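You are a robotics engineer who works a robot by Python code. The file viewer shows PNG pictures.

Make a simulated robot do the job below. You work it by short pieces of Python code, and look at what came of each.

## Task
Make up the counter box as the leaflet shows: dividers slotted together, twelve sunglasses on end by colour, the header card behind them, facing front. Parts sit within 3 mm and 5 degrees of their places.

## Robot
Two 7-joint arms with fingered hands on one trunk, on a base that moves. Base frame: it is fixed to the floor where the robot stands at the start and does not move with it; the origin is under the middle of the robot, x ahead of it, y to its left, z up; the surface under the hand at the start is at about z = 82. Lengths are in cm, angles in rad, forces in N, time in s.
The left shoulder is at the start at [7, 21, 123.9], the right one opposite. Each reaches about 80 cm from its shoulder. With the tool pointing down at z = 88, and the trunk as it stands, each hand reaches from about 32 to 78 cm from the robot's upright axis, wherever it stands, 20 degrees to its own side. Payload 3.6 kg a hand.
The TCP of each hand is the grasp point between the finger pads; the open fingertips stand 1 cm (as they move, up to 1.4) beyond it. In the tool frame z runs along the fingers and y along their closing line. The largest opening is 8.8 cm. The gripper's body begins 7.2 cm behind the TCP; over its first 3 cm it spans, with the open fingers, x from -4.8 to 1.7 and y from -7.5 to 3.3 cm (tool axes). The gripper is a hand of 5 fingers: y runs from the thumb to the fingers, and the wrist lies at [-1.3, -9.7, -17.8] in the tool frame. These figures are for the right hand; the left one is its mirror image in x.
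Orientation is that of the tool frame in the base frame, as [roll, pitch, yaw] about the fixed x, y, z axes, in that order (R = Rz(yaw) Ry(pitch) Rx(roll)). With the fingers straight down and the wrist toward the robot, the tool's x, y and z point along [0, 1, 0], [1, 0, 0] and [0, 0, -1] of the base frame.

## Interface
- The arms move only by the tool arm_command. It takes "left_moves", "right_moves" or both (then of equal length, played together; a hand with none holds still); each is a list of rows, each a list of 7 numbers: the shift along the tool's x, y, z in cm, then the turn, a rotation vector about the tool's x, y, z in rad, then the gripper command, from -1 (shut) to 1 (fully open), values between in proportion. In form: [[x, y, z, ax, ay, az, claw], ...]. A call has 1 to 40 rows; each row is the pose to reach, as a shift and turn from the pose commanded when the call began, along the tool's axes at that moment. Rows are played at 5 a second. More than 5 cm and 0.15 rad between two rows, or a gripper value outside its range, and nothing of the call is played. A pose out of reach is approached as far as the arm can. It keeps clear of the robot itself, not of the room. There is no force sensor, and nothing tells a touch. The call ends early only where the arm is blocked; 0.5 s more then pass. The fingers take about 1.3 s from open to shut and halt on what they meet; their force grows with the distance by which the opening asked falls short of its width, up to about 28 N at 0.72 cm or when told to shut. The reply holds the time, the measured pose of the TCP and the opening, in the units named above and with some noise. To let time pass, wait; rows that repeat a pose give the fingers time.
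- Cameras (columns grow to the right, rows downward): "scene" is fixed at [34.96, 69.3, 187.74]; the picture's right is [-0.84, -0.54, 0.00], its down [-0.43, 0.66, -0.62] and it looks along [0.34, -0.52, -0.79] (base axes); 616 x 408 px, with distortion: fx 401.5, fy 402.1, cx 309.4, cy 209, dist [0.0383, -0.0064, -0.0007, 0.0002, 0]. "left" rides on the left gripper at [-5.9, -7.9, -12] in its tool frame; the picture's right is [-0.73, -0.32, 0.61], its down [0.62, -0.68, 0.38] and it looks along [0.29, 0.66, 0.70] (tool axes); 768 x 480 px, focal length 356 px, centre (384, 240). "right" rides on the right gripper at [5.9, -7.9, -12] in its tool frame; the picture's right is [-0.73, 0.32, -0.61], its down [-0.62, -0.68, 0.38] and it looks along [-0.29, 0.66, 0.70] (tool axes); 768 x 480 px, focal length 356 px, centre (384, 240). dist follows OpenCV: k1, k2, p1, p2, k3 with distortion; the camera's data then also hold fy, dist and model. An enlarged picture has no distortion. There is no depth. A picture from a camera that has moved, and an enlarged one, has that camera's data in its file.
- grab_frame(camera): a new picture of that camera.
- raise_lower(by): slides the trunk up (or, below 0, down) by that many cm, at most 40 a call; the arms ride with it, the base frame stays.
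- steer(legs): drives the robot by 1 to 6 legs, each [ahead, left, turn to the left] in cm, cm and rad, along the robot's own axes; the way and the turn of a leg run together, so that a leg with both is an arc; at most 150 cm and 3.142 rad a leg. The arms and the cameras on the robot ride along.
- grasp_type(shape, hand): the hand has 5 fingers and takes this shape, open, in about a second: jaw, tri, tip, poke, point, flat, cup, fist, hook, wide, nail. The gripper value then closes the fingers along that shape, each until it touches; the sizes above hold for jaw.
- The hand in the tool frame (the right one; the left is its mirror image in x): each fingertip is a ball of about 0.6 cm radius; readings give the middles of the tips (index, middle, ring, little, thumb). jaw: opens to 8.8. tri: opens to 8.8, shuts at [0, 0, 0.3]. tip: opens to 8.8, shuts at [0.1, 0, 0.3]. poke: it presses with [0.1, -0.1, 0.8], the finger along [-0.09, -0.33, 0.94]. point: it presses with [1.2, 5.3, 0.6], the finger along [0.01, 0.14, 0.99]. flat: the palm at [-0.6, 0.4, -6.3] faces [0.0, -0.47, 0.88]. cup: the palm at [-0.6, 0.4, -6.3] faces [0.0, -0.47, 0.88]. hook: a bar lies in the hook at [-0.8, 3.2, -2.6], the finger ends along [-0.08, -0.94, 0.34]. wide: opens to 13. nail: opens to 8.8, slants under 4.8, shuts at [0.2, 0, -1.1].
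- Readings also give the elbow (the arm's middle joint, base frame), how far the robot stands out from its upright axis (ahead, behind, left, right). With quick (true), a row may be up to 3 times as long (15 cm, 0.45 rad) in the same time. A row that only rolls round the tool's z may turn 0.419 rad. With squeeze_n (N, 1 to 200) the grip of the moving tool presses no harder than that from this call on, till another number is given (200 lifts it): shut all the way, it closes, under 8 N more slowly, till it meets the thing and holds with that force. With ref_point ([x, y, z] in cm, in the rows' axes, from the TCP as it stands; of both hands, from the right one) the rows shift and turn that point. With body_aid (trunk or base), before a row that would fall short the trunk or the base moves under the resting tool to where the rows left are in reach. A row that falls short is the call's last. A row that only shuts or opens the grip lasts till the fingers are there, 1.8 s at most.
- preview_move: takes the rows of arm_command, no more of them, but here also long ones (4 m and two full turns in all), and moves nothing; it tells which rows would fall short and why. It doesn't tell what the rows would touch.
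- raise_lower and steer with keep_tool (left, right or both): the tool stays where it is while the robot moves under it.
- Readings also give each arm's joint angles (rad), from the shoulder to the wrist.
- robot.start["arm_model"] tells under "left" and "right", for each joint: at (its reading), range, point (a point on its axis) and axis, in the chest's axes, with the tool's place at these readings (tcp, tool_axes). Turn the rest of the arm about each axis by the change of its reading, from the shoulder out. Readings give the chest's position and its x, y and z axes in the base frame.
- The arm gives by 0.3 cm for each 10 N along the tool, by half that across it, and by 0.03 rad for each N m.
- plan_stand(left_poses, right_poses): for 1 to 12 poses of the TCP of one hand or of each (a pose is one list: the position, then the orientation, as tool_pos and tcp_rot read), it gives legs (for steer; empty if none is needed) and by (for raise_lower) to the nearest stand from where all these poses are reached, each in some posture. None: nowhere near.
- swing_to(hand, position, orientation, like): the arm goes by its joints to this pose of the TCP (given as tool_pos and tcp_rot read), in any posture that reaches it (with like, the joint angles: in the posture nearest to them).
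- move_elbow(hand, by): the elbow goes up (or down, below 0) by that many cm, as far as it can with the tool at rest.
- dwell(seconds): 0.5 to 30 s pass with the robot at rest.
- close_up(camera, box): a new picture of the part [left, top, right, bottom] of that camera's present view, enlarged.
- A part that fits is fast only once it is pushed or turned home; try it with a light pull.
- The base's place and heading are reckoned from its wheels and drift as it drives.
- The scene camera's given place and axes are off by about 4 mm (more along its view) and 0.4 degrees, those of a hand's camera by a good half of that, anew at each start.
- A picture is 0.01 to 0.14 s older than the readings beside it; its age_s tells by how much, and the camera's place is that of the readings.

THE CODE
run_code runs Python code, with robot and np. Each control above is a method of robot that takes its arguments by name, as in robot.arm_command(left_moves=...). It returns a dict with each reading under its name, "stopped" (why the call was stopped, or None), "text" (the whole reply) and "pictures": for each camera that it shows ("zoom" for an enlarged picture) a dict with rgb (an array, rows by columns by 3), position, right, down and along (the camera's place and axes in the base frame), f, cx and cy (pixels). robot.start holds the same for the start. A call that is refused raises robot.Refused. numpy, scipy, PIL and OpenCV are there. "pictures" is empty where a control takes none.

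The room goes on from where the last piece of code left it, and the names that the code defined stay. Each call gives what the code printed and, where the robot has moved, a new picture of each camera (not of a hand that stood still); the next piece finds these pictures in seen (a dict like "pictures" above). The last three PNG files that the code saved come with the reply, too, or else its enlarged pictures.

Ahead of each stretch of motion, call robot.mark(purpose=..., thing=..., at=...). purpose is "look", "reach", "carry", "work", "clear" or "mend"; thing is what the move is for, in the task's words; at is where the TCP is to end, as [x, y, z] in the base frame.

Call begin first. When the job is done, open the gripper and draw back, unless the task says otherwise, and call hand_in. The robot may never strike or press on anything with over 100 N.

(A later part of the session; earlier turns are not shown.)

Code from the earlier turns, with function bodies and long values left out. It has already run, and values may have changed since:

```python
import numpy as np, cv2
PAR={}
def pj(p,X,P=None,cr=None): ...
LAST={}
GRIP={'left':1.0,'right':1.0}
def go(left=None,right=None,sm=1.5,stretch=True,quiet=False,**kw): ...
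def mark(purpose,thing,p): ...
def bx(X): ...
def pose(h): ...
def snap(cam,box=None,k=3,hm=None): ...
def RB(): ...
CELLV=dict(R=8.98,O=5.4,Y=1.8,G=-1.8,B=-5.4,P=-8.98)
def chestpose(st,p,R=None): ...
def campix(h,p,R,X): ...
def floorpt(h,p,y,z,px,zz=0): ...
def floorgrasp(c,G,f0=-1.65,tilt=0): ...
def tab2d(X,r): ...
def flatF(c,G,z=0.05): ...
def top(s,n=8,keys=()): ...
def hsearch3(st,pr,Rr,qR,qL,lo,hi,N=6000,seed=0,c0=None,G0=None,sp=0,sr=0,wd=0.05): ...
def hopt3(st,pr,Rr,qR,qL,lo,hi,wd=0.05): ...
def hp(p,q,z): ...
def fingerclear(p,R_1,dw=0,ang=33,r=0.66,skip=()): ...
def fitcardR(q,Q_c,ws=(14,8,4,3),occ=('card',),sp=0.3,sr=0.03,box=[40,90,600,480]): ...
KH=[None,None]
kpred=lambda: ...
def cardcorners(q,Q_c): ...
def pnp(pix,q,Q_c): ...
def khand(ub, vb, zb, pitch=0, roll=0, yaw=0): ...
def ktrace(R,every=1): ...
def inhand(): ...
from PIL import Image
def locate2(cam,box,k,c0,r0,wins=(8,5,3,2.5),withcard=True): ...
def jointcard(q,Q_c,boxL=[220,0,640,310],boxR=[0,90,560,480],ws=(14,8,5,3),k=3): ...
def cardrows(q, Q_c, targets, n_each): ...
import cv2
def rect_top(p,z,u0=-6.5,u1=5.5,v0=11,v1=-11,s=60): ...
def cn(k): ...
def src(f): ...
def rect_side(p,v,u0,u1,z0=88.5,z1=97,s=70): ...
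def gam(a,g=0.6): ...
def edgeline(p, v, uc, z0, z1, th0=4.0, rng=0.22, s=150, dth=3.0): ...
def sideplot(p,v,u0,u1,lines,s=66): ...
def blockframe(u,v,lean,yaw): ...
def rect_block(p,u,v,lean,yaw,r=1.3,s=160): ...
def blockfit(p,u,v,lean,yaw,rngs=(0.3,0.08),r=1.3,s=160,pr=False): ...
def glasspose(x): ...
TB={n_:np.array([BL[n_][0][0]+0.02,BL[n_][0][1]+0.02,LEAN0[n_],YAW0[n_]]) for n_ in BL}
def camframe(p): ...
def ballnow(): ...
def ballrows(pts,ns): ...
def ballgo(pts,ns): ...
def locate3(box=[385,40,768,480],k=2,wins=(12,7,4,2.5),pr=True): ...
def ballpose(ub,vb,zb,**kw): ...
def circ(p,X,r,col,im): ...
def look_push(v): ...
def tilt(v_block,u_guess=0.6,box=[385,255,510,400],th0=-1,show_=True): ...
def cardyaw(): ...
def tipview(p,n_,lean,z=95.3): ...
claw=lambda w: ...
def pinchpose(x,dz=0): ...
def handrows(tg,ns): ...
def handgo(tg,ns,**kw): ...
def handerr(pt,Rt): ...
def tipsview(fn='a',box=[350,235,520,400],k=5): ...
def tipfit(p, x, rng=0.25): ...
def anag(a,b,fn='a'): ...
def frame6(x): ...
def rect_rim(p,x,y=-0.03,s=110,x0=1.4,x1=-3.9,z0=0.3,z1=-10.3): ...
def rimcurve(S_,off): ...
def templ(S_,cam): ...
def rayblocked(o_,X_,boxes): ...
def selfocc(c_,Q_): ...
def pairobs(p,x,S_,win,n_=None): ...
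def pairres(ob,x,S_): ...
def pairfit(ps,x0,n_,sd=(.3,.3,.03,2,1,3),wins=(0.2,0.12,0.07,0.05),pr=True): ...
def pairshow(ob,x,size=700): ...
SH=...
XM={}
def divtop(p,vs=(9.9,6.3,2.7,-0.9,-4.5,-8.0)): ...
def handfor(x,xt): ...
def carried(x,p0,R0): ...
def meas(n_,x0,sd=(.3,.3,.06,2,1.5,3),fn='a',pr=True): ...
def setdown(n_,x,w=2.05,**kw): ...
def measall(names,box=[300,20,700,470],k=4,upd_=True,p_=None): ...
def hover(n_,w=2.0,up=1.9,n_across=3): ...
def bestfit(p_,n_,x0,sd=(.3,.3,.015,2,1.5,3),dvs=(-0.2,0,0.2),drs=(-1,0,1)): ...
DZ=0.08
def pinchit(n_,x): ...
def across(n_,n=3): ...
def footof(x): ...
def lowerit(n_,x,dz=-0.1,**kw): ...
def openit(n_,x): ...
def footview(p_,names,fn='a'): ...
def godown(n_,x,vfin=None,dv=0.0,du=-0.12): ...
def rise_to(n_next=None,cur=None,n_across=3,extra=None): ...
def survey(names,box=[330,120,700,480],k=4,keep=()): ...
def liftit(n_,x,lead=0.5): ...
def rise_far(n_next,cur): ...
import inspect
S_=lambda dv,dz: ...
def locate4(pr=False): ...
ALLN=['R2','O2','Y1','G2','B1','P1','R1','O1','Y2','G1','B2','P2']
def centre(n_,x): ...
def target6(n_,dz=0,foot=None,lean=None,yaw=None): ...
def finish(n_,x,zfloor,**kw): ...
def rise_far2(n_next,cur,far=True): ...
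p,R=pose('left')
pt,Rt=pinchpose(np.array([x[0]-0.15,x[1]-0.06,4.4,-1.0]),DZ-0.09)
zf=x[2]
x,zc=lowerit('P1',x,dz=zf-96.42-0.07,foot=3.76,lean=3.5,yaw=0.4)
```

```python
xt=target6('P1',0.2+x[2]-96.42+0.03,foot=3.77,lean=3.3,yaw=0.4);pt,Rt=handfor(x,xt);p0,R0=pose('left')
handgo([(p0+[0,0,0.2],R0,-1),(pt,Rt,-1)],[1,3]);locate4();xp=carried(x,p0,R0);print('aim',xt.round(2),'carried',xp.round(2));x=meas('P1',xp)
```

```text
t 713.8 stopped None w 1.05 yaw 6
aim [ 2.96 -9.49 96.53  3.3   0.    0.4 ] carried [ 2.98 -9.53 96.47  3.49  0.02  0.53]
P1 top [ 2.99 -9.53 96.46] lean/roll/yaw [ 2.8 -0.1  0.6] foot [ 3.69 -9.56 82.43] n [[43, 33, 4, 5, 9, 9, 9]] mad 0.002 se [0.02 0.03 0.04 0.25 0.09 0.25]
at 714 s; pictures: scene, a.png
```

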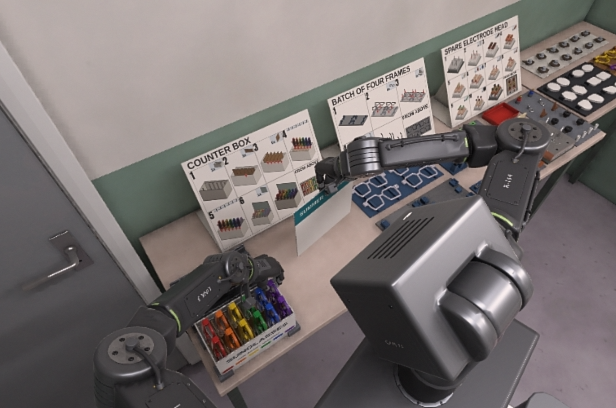

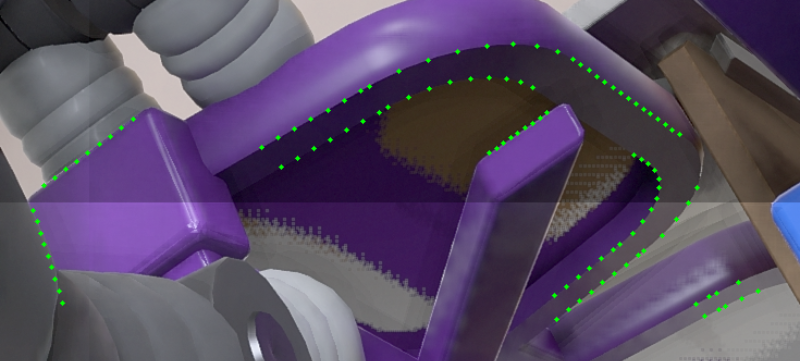

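```python
p0,R0=pose('left');handgo([(p0+RB()@[0.02,0.04,-0.17],R0,-1)],[1]);locate4();xp=carried(x,p0,R0);print('carried',xp.round(2));x=meas('P1',xp)
p_=snap('left',[480,240,680,440],6);footview(p_,['B1'],'b')
```

```text
t 714.3 stopped None w 1.05 yaw 6
carried [ 2.98 -9.46 96.28  2.84  0.05  0.5 ]
P1 top [ 2.98 -9.47 96.28] lean/roll/yaw [3.  0.1 0.4] foot [ 3.71 -9.45 82.25] n [[42, 33, 4, 4, 9, 9, 9]] mad 0.002 se [0.02 0.03 0.04 0.25 0.09 0.25]
at 714 s; pictures: scene, a.png, b.png
```

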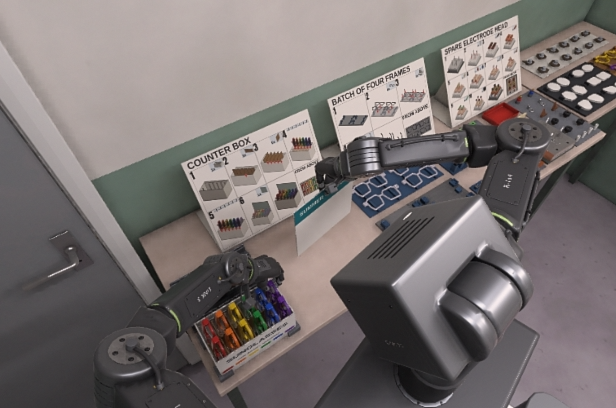

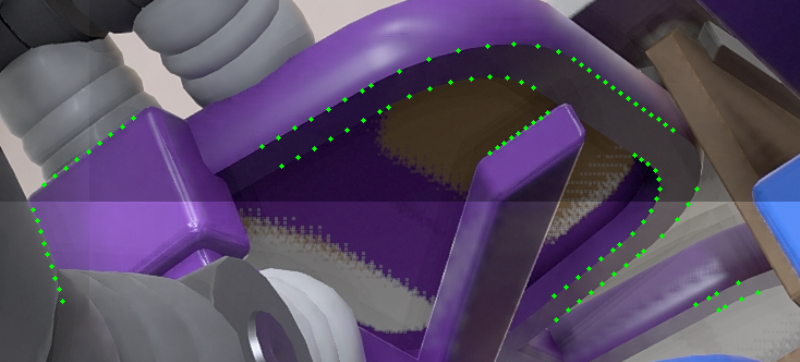

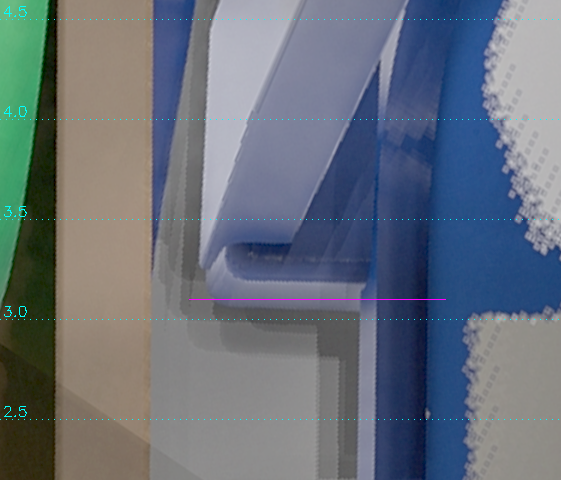

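```python
x[2]=96.3;x=openit('P1',x);print(centre('P1',x))
p,R=pose('left');print(bx(p).round(2),(bx(p)-x[:3]).round(2))
for t in np.array(LAST['left_fingertips'])[[0,1,4]]: print(t,bx(p+R@t).round(2))
```

```text
let go  : P1 top [ 2.9  -9.41 96.42] lean/roll/yaw [ 2.9 -0.8 -1.1] foot [ 3.61 -9.59 82.4 ] n [[42, 32, 4, 4, 7, 9, 9]] mad 0.002 se [0.01 0.01 0.01 0.24 0.07 0.25]
total 3.2 deg w 1.7 yaw 6
[-0.3   0.04]
[ 2.46 -9.17 95.84] [-0.44  0.24 -0.58]
[-0.85  1.57  0.48] [  1.71 -10.78  95.33]
[0.69 1.65 0.37] [  3.24 -10.79  95.51]
[-0.01 -1.76  0.31] [ 2.38 -7.41 95.52]
at 716 s; pictures: scene, left, a.png
```

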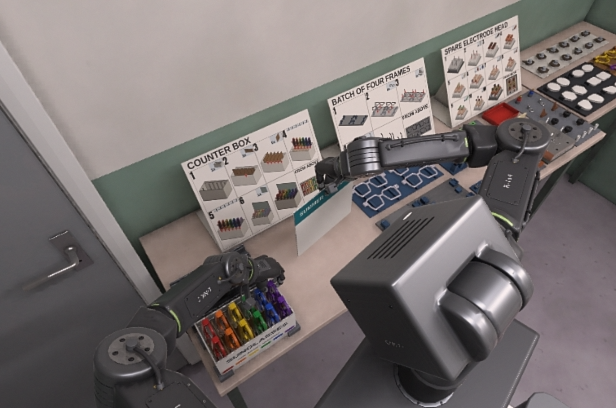

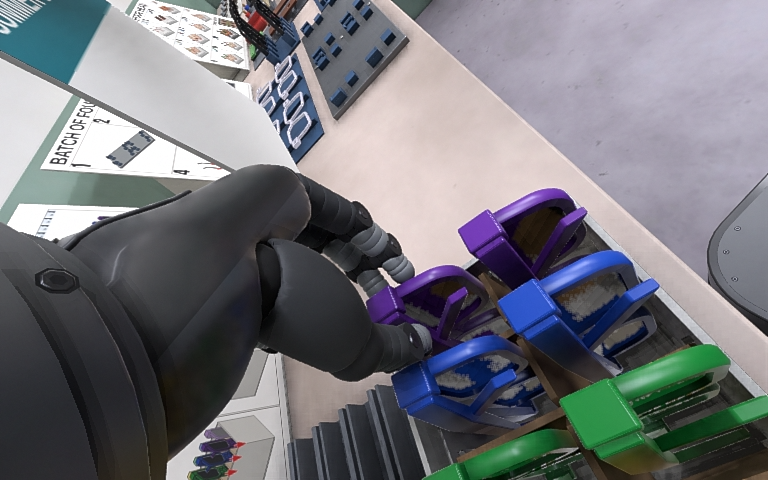

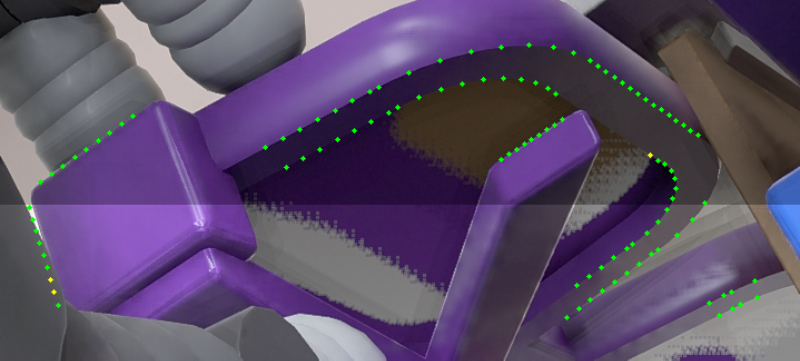

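```python
for i in range(2):
    locate4(True);p_=snap('left',[350,220,620,470],5)
    x,ob=bestfit(p_,'P1',XM['P1'],dvs=(-0.1,0,0.1),drs=(-0.5,0,0.5));xb1,ob2=bestfit(p_,'B1',XM['B1'])
Image.fromarray(pairshow(ob[0],x,1000)).save('/tmp/a.png')
footview(p_,['B1'],'b')
ps=snap('scene',[220,255,308,335],6);Image.fromarray(cv2.resize(gam(ps['rgb'],.7),None,fx=2,fy=2,interpolation=cv2.INTER_CUBIC)).save('/tmp/c.png')
```

```text
edges ['boxF1', 'boxF1', 'boxB1', 'boxB1', 'boxI1', 'boxI1', 'c21', 'c21'] rms 0.48 d [-0.05  0.03  0.14] [-0.07 -0.06 -0.09] ball [ 2.15 -8.99 95.62]
P1 top [ 2.9  -9.41 96.42] lean/roll/yaw [ 2.9 -0.8 -1.2] foot [ 3.61 -9.59 82.39] n [[42, 33, 4, 4, 7, 9, 9]] mad 0.002 se [0.01 0.01 0.01 0.24 0.07 0.26]
B1 top [ 2.79 -5.81 96.41] lean/roll/yaw [ 4.4 -0.9 -1.3] foot [ 3.87 -6.02 82.41] n [[30, 28, 1, 5, 9, 9, 9]] mad 0.003 se [0.01 0.01 0.01 0.27 0.08 0.23]
edges ['boxF1', 'boxF1', 'boxB1', 'boxB1', 'boxI1', 'boxI1', 'c21', 'c21'] rms 0.48 d [-0.05  0.03  0.14] [-0.07 -0.06 -0.09] ball [ 2.15 -8.99 95.62]
P1 top [ 2.9  -9.41 96.42] lean/roll/yaw [ 2.9 -0.8 -1.2] foot [ 3.61 -9.59 82.39] n [[42, 32, 4, 4, 7, 9, 9]] mad 0.002 se [0.01 0.01 0.01 0.24 0.07 0.26]
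B1 top [ 2.79 -5.81 96.41] lean/roll/yaw [ 4.4 -0.9 -1.3] foot [ 3.87 -6.02 82.41] n [[30, 28, 1, 5, 9, 9, 9]] mad 0.003 se [0.01 0.01 0.01 0.27 0.08 0.23]
at 716 s; pictures: a.png, b.png, c.png
```

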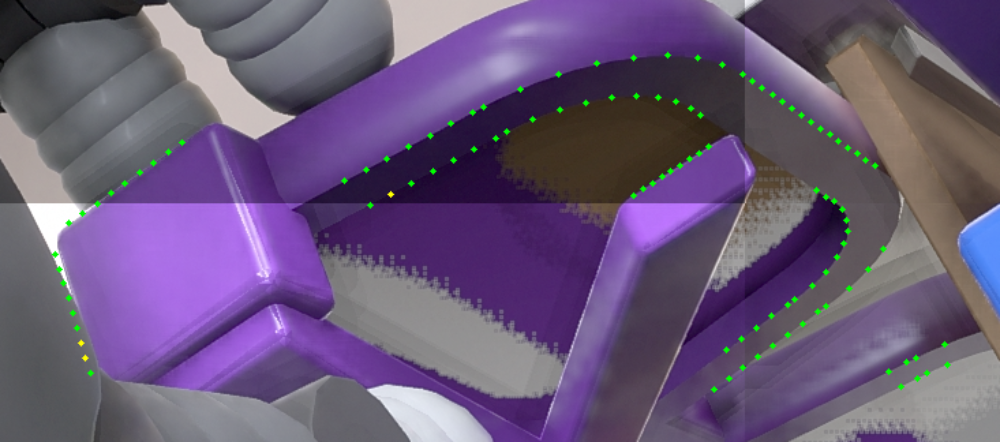

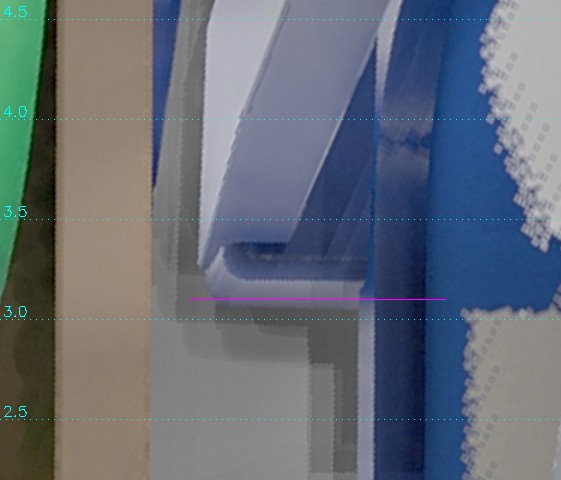

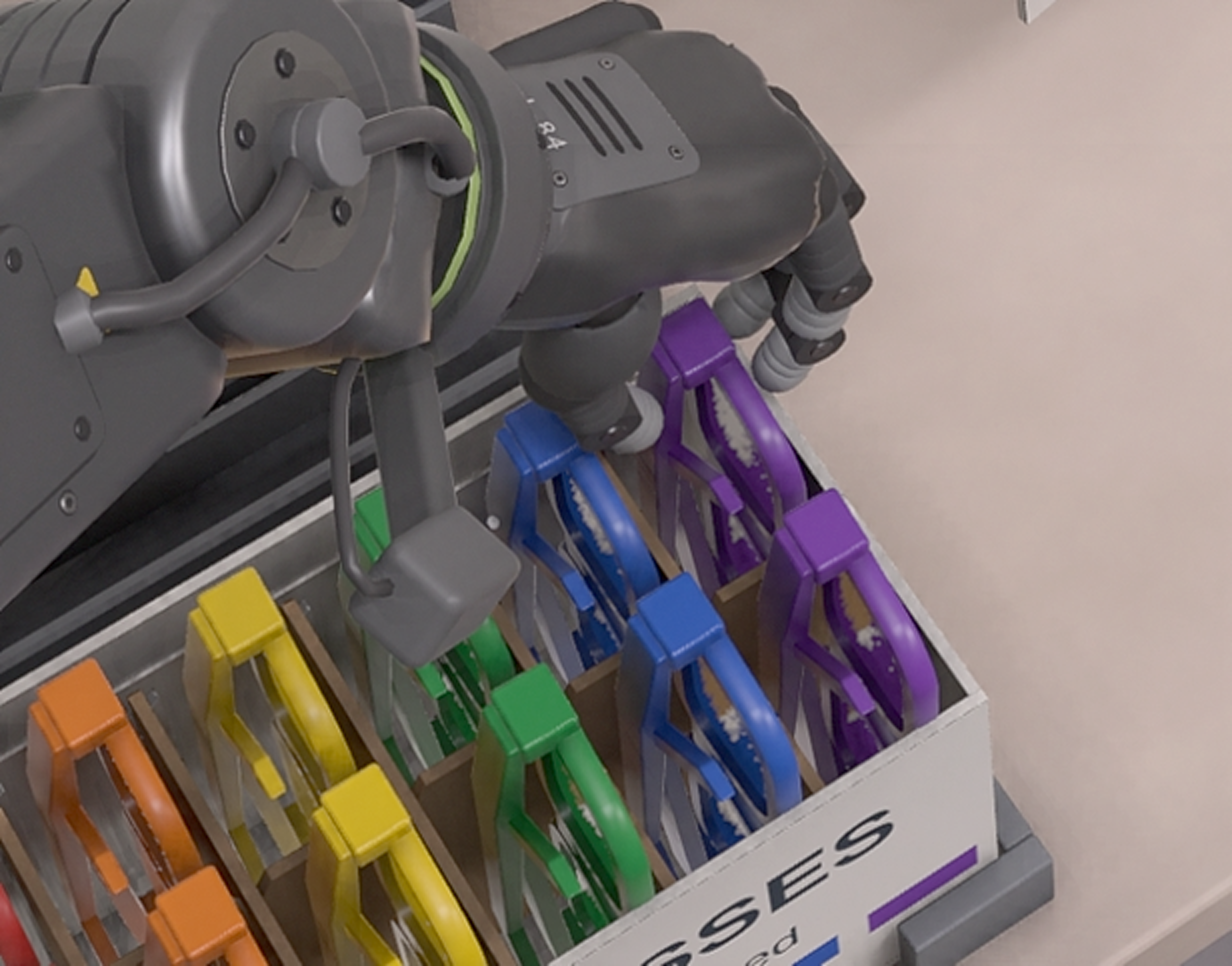

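```python
p0,R0=pose('left');handgo([(p0+RB()@[0.08,-0.2,0.03],R0,GRIP['left'])],[[0.4,0.8,1.0]]);locate4(True)
p_=snap('left',[350,220,620,470],5)
x,ob=bestfit(p_,'P1',XM['P1'],dvs=(-0.2,-0.1,0),drs=(0,0.6));xb1,ob2=bestfit(p_,'B1',XM['B1'])
Image.fromarray(pairshow(ob[0],x,1000)).save('/tmp/a.png')
p,R=pose('left');print(bx(p).round(2),(bx(p)-x[:3]).round(2),centre('P1',x),centre('B1',xb1))
```

```text
t 716.7 stopped None w 1.7 yaw 6
edges ['boxF1', 'boxF1', 'boxB1', 'boxB1', 'boxR0', 'boxI1', 'boxI1', 'c11', 'c21', 'c21'] rms 0.73 d [ 0.01 -0.01  0.09] [-0.09 -0.02 -0.03] ball [ 2.24 -9.2  95.66]
P1 top [ 2.88 -9.48 96.41] lean/roll/yaw [ 3.  -0.5 -2.1] foot [ 3.61 -9.61 82.39] n [[42, 31, 5, 4, 9, 9, 9]] mad 0.003 se [0.02 0.01 0.01 0.25 0.07 0.24]
B1 top [ 2.79 -5.85 96.41] lean/roll/yaw [ 4.3 -0.7 -1.9] foot [ 3.85 -6.03 82.41] n [[31, 29, 1, 2, 9, 9, 9]] mad 0.003 se [0.01 0.01 0.01 0.25 0.11 0.23]
[ 2.55 -9.38 95.87] [-0.33  0.1  -0.54] [-0.29  0.02] [-0.22  0.05]
at 717 s; pictures: scene, a.png
```

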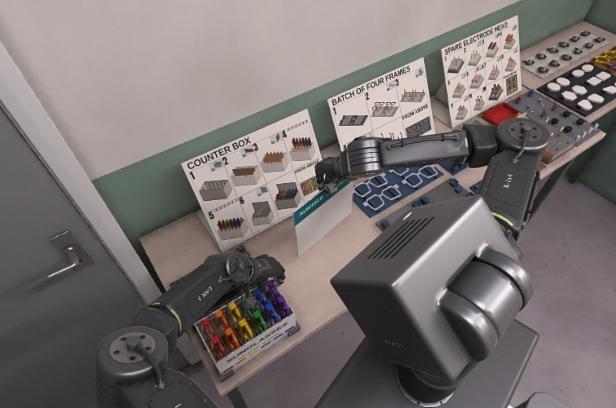

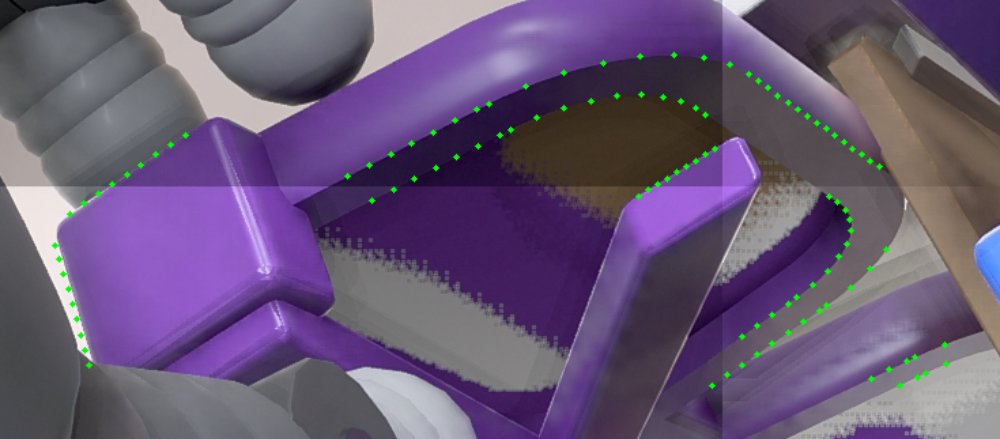

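```python
p_=snap('left',[355,270,435,340],6);im=gam(p_['rgb'],.7).copy()
c_,Q_=frame6(x);a=pj(p_,templ(SH,ob[0]['cam'])[0]@Q_.T+c_)
im=cv2.resize(im,None,fx=2,fy=2,interpolation=cv2.INTER_CUBIC)
for q_ in a: cv2.circle(im,(int(round(2*q_[0]+.5)),int(round(2*q_[1]+.5))),2,(0,255,0),-1)
Image.fromarray(im).save('/tmp/a.png')
ps=snap('scene',[185,262,308,385],6);ims=[]
for n_ in ALLN[:6]:
    t,a0,res=blockfit(ps,*TB[n_],rngs=(0.2,0.12,0.06));print(n_,t.round(2),TB[n_].round(2));ims.append(cv2.resize(a0,(300,300)))
Image.fromarray(np.hstack(ims[:6])).save('/tmp/c.png')
```

```text
R2 [ 2.85  8.41  4.01 -0.27] [ 2.81  8.41  4.01 -2.22]
O2 [ 2.86  4.85  3.55 -0.25] [2.85 4.89 3.55 0.3 ]
Y1 [ 2.76  1.29  4.24 -1.74] [ 2.78  1.35  4.24 -1.09]
G2 [ 2.88 -2.64  3.88 -2.92] [ 2.84 -2.29  3.88  0.53]
B1 [ 2.8  -5.71  3.92  3.17] [ 2.84 -5.98  3.92  0.47]
P1 [ 2.84 -9.51  2.89 -1.39] [ 2.88 -9.43  2.89 -1.14]
at 717 s; pictures: a.png, c.png
```

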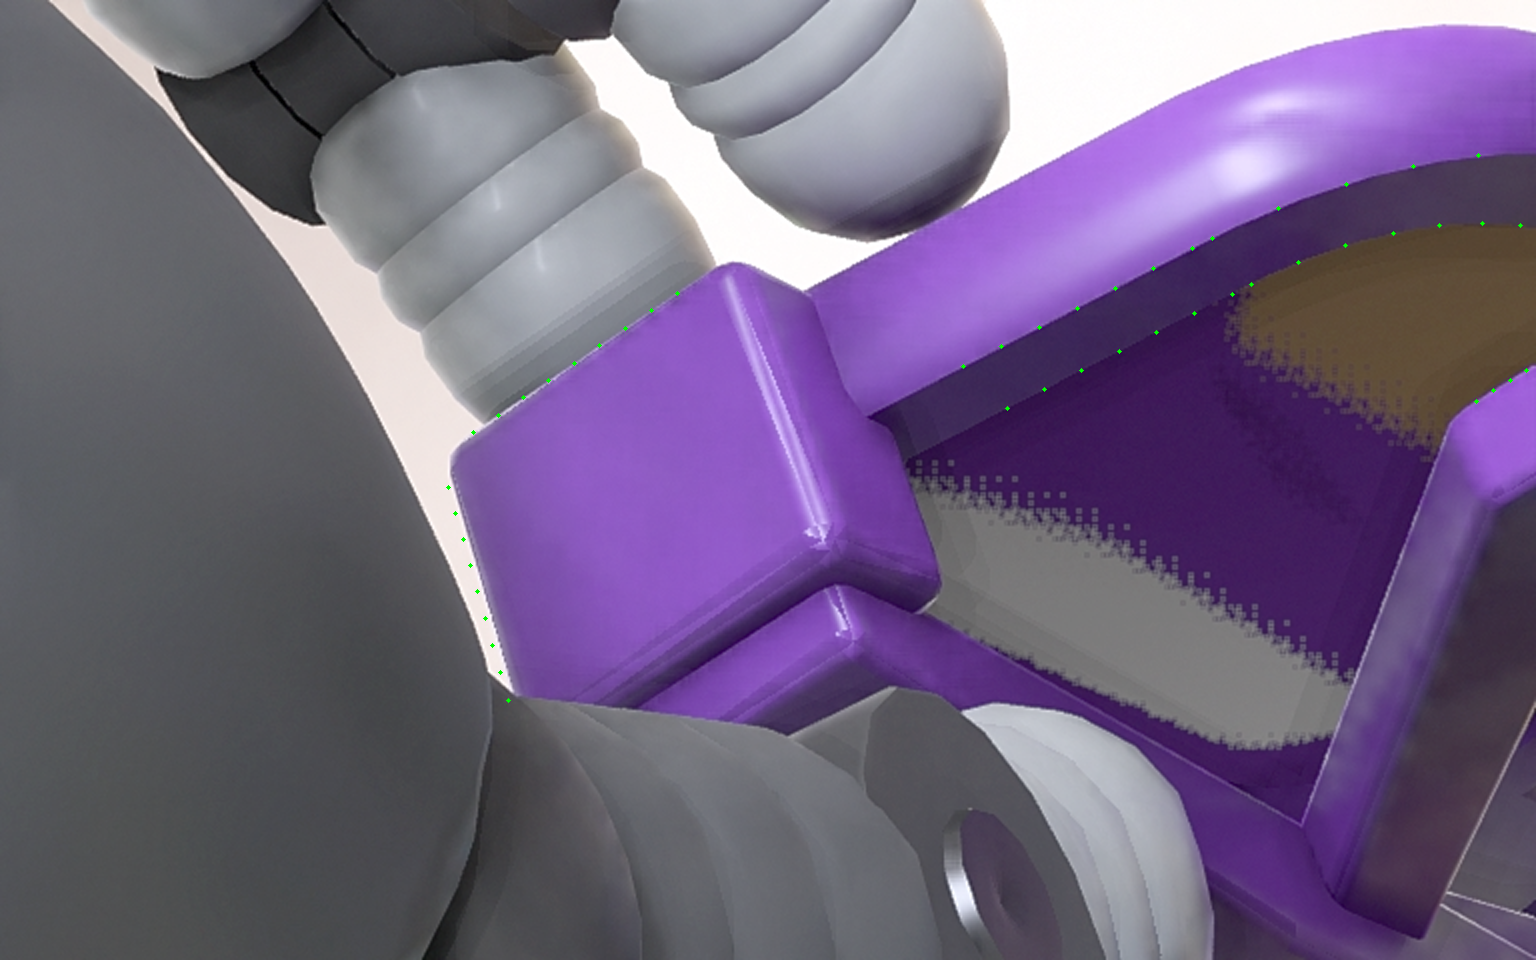

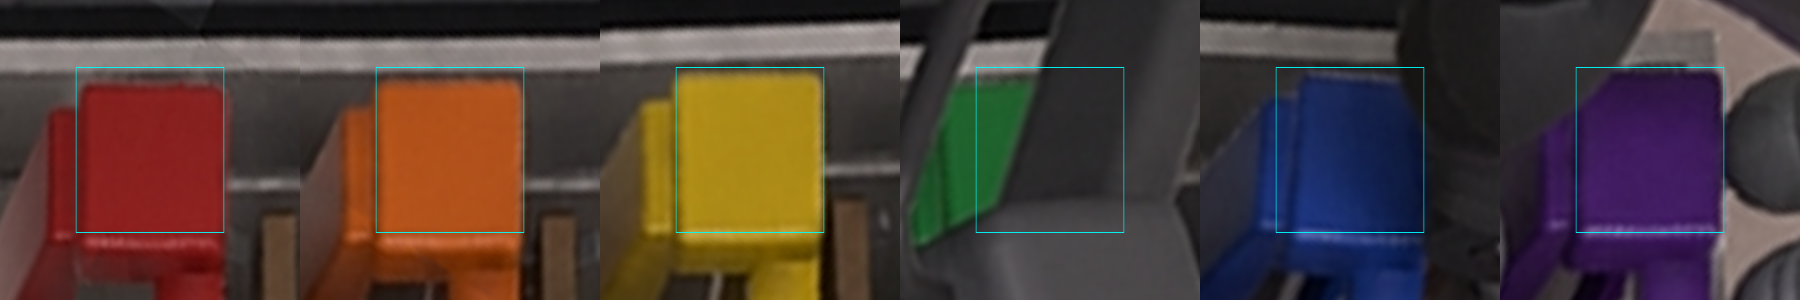

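```python
XM['P1']=x.copy()
x=pinchit('P1',x);zf=x[2];print('zf',zf)
xt=target6('P1',0.2+x[2]-96.42,foot=3.80,lean=3.6,yaw=0.0);pt,Rt=handfor(x,xt);p0,R0=pose('left')
handgo([(p0+[0,0,0.2],R0,-1),(pt,Rt,-1)],[1,3]);locate4();xp=carried(x,p0,R0);print('aim',xt.round(2),'carried',xp.round(2));x=meas('P1',xp)
```

```text
w 1.08 tips [[-0.77, 1.15, 0.26], [0.63, 1.28, 0.32], [0.0, -1.29, 0.26]]
P1 top [ 2.88 -9.62 96.38] lean/roll/yaw [ 3.5 -0.5 -0.6] foot [ 3.74 -9.74 82.37] n [[41, 32, 9, 5, 9, 9, 9]] mad 0.002 se [0.02 0.02 0.03 0.24 0.08 0.24]
zf 96.38295991228625
t 719.0 stopped None w 1.05 yaw 9
aim [ 2.92 -9.49 96.58  3.6   0.    0.  ] carried [ 2.99 -9.5  96.55  3.81  0.09 -0.12]
P1 top [ 2.99 -9.49 96.54] lean/roll/yaw [ 3.7  0.  -0.1] foot [ 3.9  -9.49 82.53] n [[46, 32, 5, 5, 9, 9, 9]] mad 0.002 se [0.02 0.02 0.03 0.22 0.08 0.24]
at 719 s; pictures: scene, left, b.png, a.png
```

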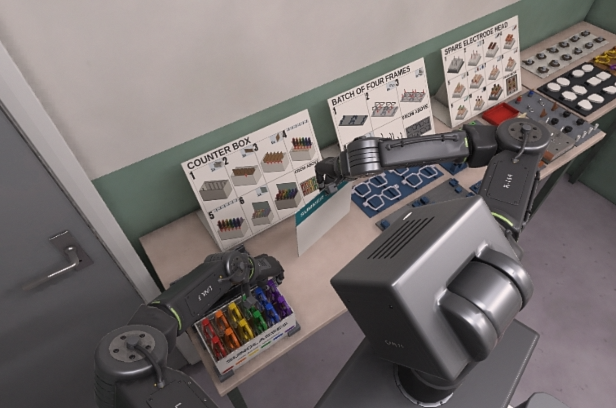

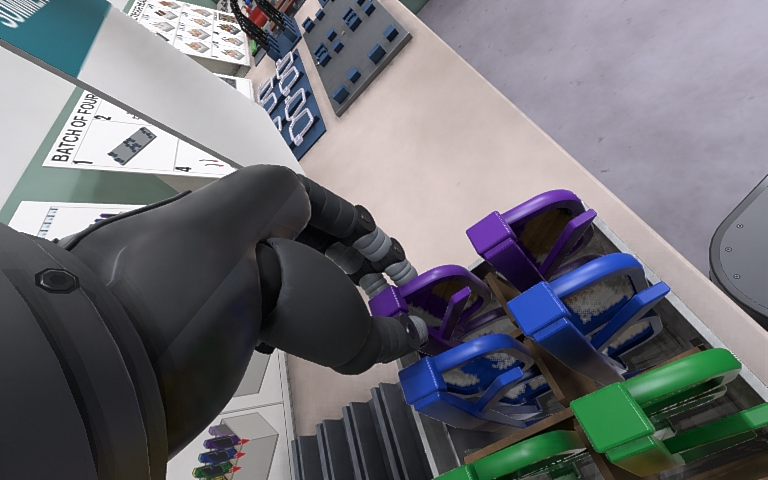

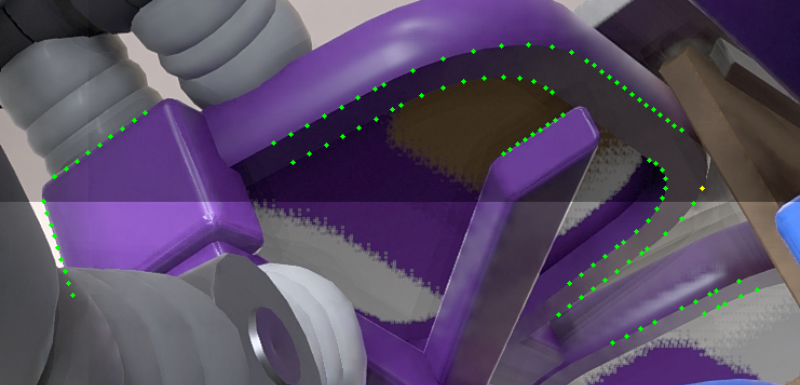

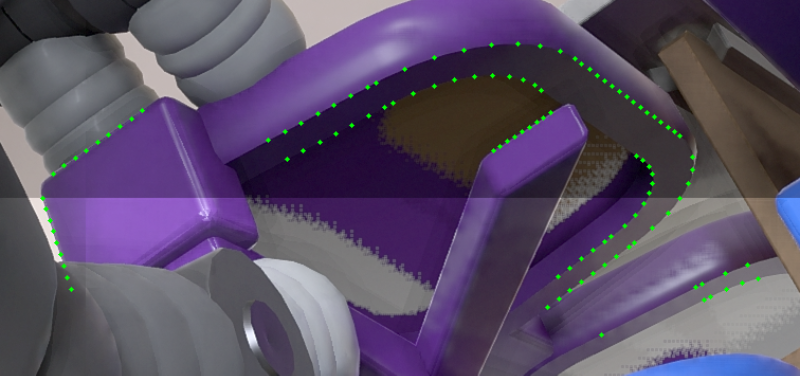

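```python
p0,R0=pose('left');handgo([(p0+RB()@[-0.11,-0.02,-0.03],R0,-1),(p0+RB()@[-0.11,-0.02,-0.24],R0,-1)],[1,2]);locate4();xp=carried(x,p0,R0);print('carried',xp.round(2));x=meas('P1',xp)
```

```text
t 720.0 stopped None w 1.05 yaw 9
carried [ 2.84 -9.43 96.38  3.67 -0.08 -0.13]
P1 top [ 2.84 -9.43 96.38] lean/roll/yaw [ 4.1 -0.1 -0.2] foot [ 3.84 -9.47 82.37] n [[42, 31, 4, 5, 9, 9, 9]] mad 0.001 se [0.02 0.02 0.03 0.24 0.08 0.24]
at 720 s; pictures: scene, a.png
```

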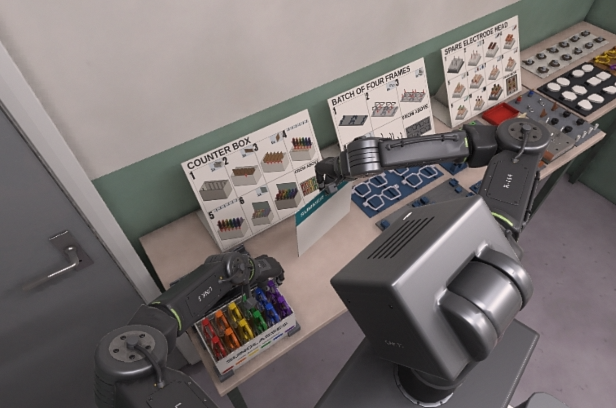

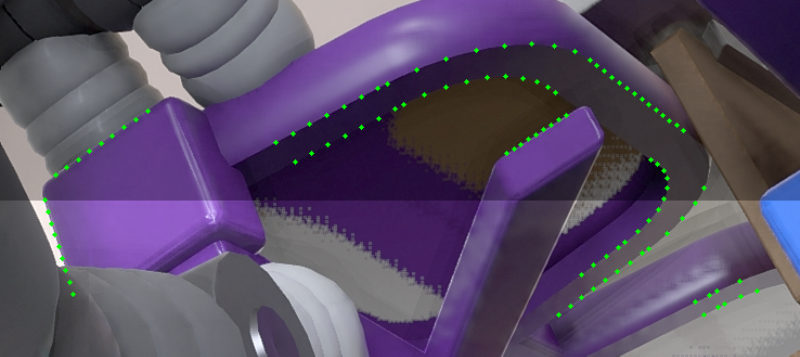

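```python
p0,R0=pose('left');handgo([(p0+RB()@[0.01,-0.05,-0.06],R0,-1)],[1]);x[2]=96.3;x=openit('P1',x);print(centre('P1',x))
p,R=pose('left');print(bx(p).round(2),(bx(p)-x[:3]).round(2))
p_=snap('left',[350,220,620,470],5);xb1,ob2=bestfit(p_,'B1',XM['B1'])
```

```text
t 720.5 stopped None w 1.05 yaw 9
let go  : P1 top [ 2.83 -9.48 96.41] lean/roll/yaw [ 4.  -0.2 -0.4] foot [ 3.81 -9.53 82.41] n [[41, 31, 5, 5, 8, 9, 9]] mad 0.003 se [0.02 0.01 0.01 0.26 0.07 0.27]
total 4.1 deg w 1.82 yaw 6
[-0.24  0.02]
[ 2.53 -9.3  95.83] [-0.3   0.18 -0.58]
B1 top [ 2.79 -5.93 96.41] lean/roll/yaw [ 4.5 -0.4 -1.4] foot [ 3.88 -6.03 82.41] n [[30, 28, 1, 4, 9, 9, 9]] mad 0.003 se [0.01 0.01 0.01 0.28 0.08 0.24]
at 722 s; pictures: scene, left, a.png
```

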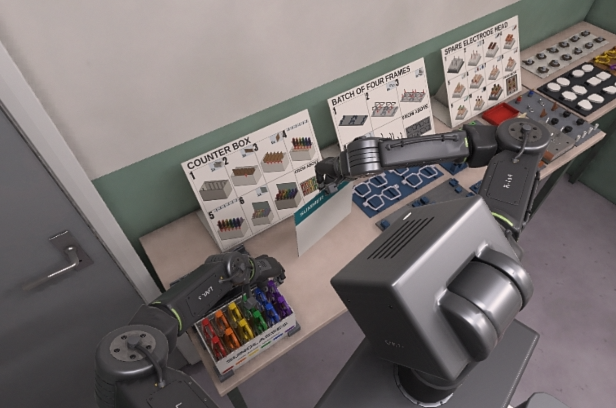

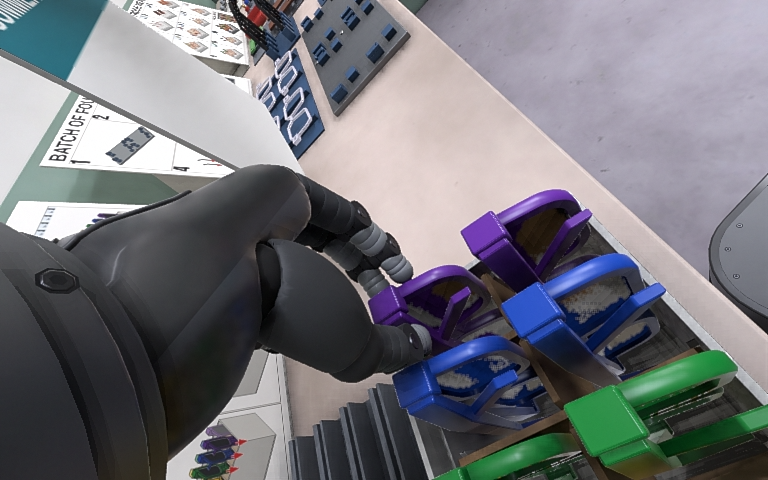

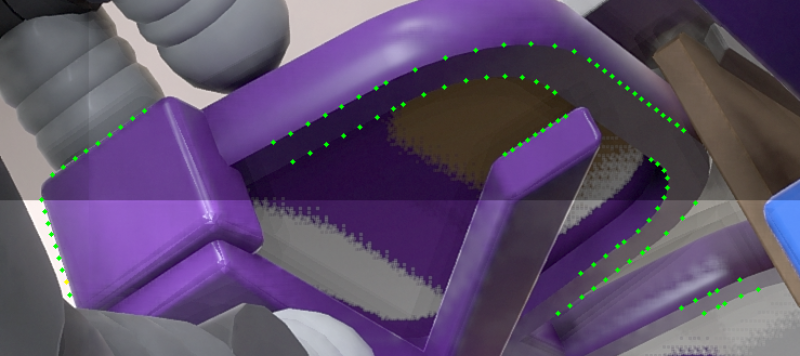

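```python
p0,R0=pose('left');S_=lambda dv,dz:p0+RB()@[0,dv,dz];g=GRIP['left']
mark('clear','back purple sunglasses',S_(0,3))
handgo([(S_(0,0.95),R0,g),(S_(0,3.0),R0,g)],[5,3]);locate4(True)
p_=survey(['G2','B1','P1','G1','B2','P2'],box=[360,160,720,480],k=4,keep=('G2','G1'))
for n_ in ['B1','P1','B2','P2']:
    e=centre(n_,XM[n_]);print(n_,e.round(2),'%.2f'%np.linalg.norm(e),'angle %.1f'%np.linalg.norm(XM[n_][3:]))
footview(p_,['B1'],'a')
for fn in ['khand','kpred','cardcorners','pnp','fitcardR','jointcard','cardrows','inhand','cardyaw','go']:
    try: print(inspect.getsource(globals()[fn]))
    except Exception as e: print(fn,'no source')
print(KH)
```

```text
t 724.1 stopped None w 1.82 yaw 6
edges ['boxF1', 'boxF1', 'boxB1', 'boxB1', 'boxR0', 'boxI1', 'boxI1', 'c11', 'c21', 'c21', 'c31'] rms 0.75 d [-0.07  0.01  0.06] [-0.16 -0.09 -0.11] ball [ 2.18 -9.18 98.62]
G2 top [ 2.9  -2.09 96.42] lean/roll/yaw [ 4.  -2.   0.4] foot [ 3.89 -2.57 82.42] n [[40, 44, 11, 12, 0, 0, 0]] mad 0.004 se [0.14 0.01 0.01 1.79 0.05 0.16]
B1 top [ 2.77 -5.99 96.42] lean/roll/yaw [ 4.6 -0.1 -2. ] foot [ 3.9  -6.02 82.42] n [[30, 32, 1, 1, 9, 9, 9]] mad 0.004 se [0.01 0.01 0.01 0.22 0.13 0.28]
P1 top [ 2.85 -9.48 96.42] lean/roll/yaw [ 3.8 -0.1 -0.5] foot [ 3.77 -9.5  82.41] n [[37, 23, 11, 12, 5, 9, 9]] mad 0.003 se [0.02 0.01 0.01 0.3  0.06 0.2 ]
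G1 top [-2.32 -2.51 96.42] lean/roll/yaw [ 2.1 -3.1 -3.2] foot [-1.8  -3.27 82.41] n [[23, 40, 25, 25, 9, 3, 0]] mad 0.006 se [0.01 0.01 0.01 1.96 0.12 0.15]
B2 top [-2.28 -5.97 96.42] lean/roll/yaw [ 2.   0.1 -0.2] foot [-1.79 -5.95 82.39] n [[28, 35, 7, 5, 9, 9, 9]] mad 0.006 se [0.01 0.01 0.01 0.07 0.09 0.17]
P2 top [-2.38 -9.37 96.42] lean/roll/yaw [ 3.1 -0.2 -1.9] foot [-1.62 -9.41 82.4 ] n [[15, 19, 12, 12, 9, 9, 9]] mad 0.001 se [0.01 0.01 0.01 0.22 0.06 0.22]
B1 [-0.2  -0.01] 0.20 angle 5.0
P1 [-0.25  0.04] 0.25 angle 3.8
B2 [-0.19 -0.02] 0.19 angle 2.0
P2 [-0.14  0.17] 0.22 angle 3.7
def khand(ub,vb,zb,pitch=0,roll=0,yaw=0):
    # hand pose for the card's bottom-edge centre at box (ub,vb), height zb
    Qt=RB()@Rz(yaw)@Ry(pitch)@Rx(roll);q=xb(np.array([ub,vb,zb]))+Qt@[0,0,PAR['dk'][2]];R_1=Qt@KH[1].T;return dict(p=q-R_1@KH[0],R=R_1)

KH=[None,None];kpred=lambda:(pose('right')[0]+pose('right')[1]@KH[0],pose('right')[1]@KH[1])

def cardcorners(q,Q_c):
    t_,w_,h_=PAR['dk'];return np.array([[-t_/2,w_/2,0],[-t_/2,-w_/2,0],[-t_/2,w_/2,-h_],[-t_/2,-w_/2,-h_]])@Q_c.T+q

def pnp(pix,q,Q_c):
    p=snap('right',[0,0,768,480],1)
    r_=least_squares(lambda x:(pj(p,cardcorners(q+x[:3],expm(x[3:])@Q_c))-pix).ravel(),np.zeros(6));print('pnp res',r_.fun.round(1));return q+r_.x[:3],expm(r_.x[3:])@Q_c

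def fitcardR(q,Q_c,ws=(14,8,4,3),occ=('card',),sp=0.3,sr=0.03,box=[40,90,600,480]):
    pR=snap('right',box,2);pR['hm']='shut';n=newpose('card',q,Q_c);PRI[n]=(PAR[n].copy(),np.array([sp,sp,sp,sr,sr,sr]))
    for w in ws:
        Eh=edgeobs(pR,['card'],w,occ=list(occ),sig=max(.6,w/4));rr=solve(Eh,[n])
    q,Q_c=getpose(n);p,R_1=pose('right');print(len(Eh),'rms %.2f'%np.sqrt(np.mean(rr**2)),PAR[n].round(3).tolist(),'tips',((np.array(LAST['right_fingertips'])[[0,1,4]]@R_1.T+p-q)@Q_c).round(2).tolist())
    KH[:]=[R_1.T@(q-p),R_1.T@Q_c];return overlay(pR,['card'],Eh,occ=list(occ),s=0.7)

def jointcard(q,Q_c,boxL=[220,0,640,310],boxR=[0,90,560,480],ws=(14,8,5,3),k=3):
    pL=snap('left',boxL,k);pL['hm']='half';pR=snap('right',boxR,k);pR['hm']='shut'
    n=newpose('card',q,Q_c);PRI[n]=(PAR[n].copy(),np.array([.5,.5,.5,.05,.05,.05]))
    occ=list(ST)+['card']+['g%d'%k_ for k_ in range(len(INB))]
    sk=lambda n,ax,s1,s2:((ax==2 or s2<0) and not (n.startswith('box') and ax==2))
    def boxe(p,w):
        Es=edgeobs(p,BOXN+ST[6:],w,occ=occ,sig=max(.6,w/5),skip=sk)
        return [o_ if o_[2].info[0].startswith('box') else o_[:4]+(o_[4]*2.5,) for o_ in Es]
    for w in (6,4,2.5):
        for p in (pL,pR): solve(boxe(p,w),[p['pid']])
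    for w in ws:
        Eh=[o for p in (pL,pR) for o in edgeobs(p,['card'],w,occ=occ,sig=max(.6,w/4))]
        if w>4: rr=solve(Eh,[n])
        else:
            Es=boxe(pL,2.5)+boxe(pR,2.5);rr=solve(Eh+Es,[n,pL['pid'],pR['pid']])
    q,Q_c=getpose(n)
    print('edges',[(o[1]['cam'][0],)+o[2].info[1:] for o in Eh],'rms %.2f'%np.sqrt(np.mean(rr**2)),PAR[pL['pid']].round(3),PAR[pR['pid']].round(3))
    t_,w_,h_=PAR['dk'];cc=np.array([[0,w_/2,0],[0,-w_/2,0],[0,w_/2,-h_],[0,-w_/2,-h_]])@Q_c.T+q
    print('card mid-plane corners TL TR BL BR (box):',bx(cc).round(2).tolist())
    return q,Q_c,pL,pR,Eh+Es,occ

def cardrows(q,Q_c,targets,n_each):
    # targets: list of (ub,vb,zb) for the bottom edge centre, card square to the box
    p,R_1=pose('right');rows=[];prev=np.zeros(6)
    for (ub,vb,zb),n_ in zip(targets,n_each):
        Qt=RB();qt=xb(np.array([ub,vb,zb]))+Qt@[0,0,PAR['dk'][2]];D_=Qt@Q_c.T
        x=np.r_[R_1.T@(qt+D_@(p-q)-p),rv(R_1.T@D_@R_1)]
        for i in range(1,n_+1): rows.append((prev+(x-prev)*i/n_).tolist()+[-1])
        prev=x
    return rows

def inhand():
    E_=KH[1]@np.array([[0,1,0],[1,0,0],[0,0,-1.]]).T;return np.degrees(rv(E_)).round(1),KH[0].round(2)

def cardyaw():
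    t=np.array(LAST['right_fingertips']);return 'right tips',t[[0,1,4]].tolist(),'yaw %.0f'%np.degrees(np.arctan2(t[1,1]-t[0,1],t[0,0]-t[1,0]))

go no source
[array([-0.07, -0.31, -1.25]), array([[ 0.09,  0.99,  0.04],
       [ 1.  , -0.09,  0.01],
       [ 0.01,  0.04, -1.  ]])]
at 724 s; pictures: scene, left, a.png
```

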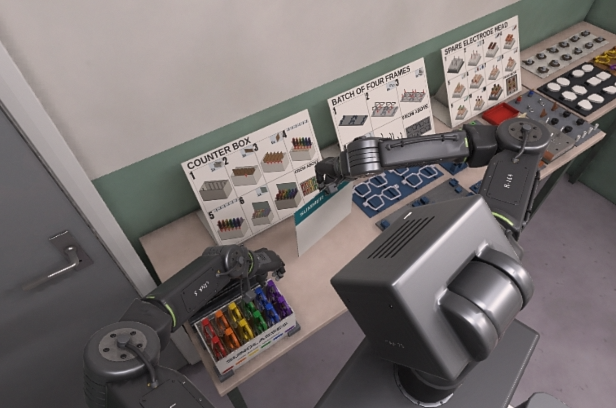

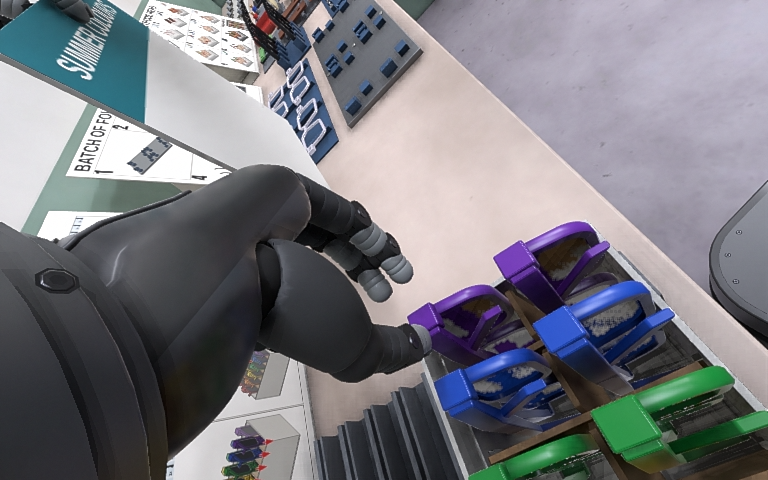

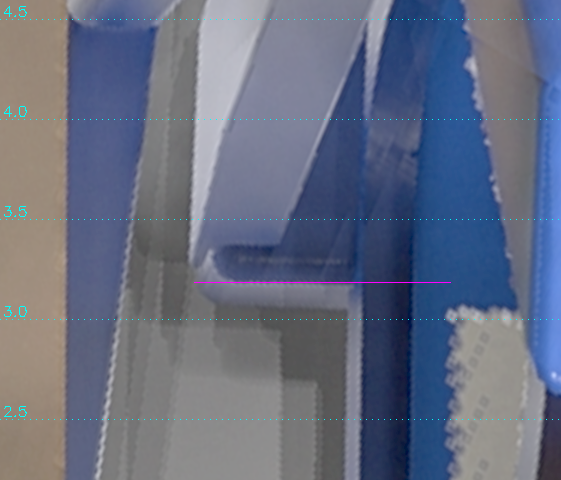

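```python
TB['B1'][2]=4.15;XM['B1'][3]=4.15
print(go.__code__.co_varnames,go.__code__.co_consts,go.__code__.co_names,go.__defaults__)
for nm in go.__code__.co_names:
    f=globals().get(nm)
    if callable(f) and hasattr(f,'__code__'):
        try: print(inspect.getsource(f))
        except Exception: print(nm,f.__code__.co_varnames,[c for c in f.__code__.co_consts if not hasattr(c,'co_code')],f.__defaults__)
print(pose('right')[0].round(2),pose('right')[1].round(2),GRIP,PAR['dk'])
pr=snap('right',[0,0,768,480],1);im=pr['rgb'].copy()
for q_ in pj(pr,cardcorners(*kpred())): cv2.circle(im,tuple(int(v) for v in q_),4,(255,0,0),1)
Image.fromarray(cv2.resize(im,None,fx=2,fy=2)).save('/tmp/a.png');print(pj(pr,cardcorners(*kpred())).round())
```

```text
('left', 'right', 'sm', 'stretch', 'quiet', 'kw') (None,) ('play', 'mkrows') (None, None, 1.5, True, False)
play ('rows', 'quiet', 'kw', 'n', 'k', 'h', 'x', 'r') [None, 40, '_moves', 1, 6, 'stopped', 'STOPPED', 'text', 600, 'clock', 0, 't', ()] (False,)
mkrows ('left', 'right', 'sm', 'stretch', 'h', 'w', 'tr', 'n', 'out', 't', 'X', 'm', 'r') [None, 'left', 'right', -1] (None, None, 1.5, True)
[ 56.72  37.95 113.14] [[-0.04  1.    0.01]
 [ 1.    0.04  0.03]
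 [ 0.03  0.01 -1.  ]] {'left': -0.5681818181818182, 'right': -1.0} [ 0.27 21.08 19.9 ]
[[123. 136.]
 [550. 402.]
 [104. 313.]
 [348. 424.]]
at 724 s; pictures: a.png
```

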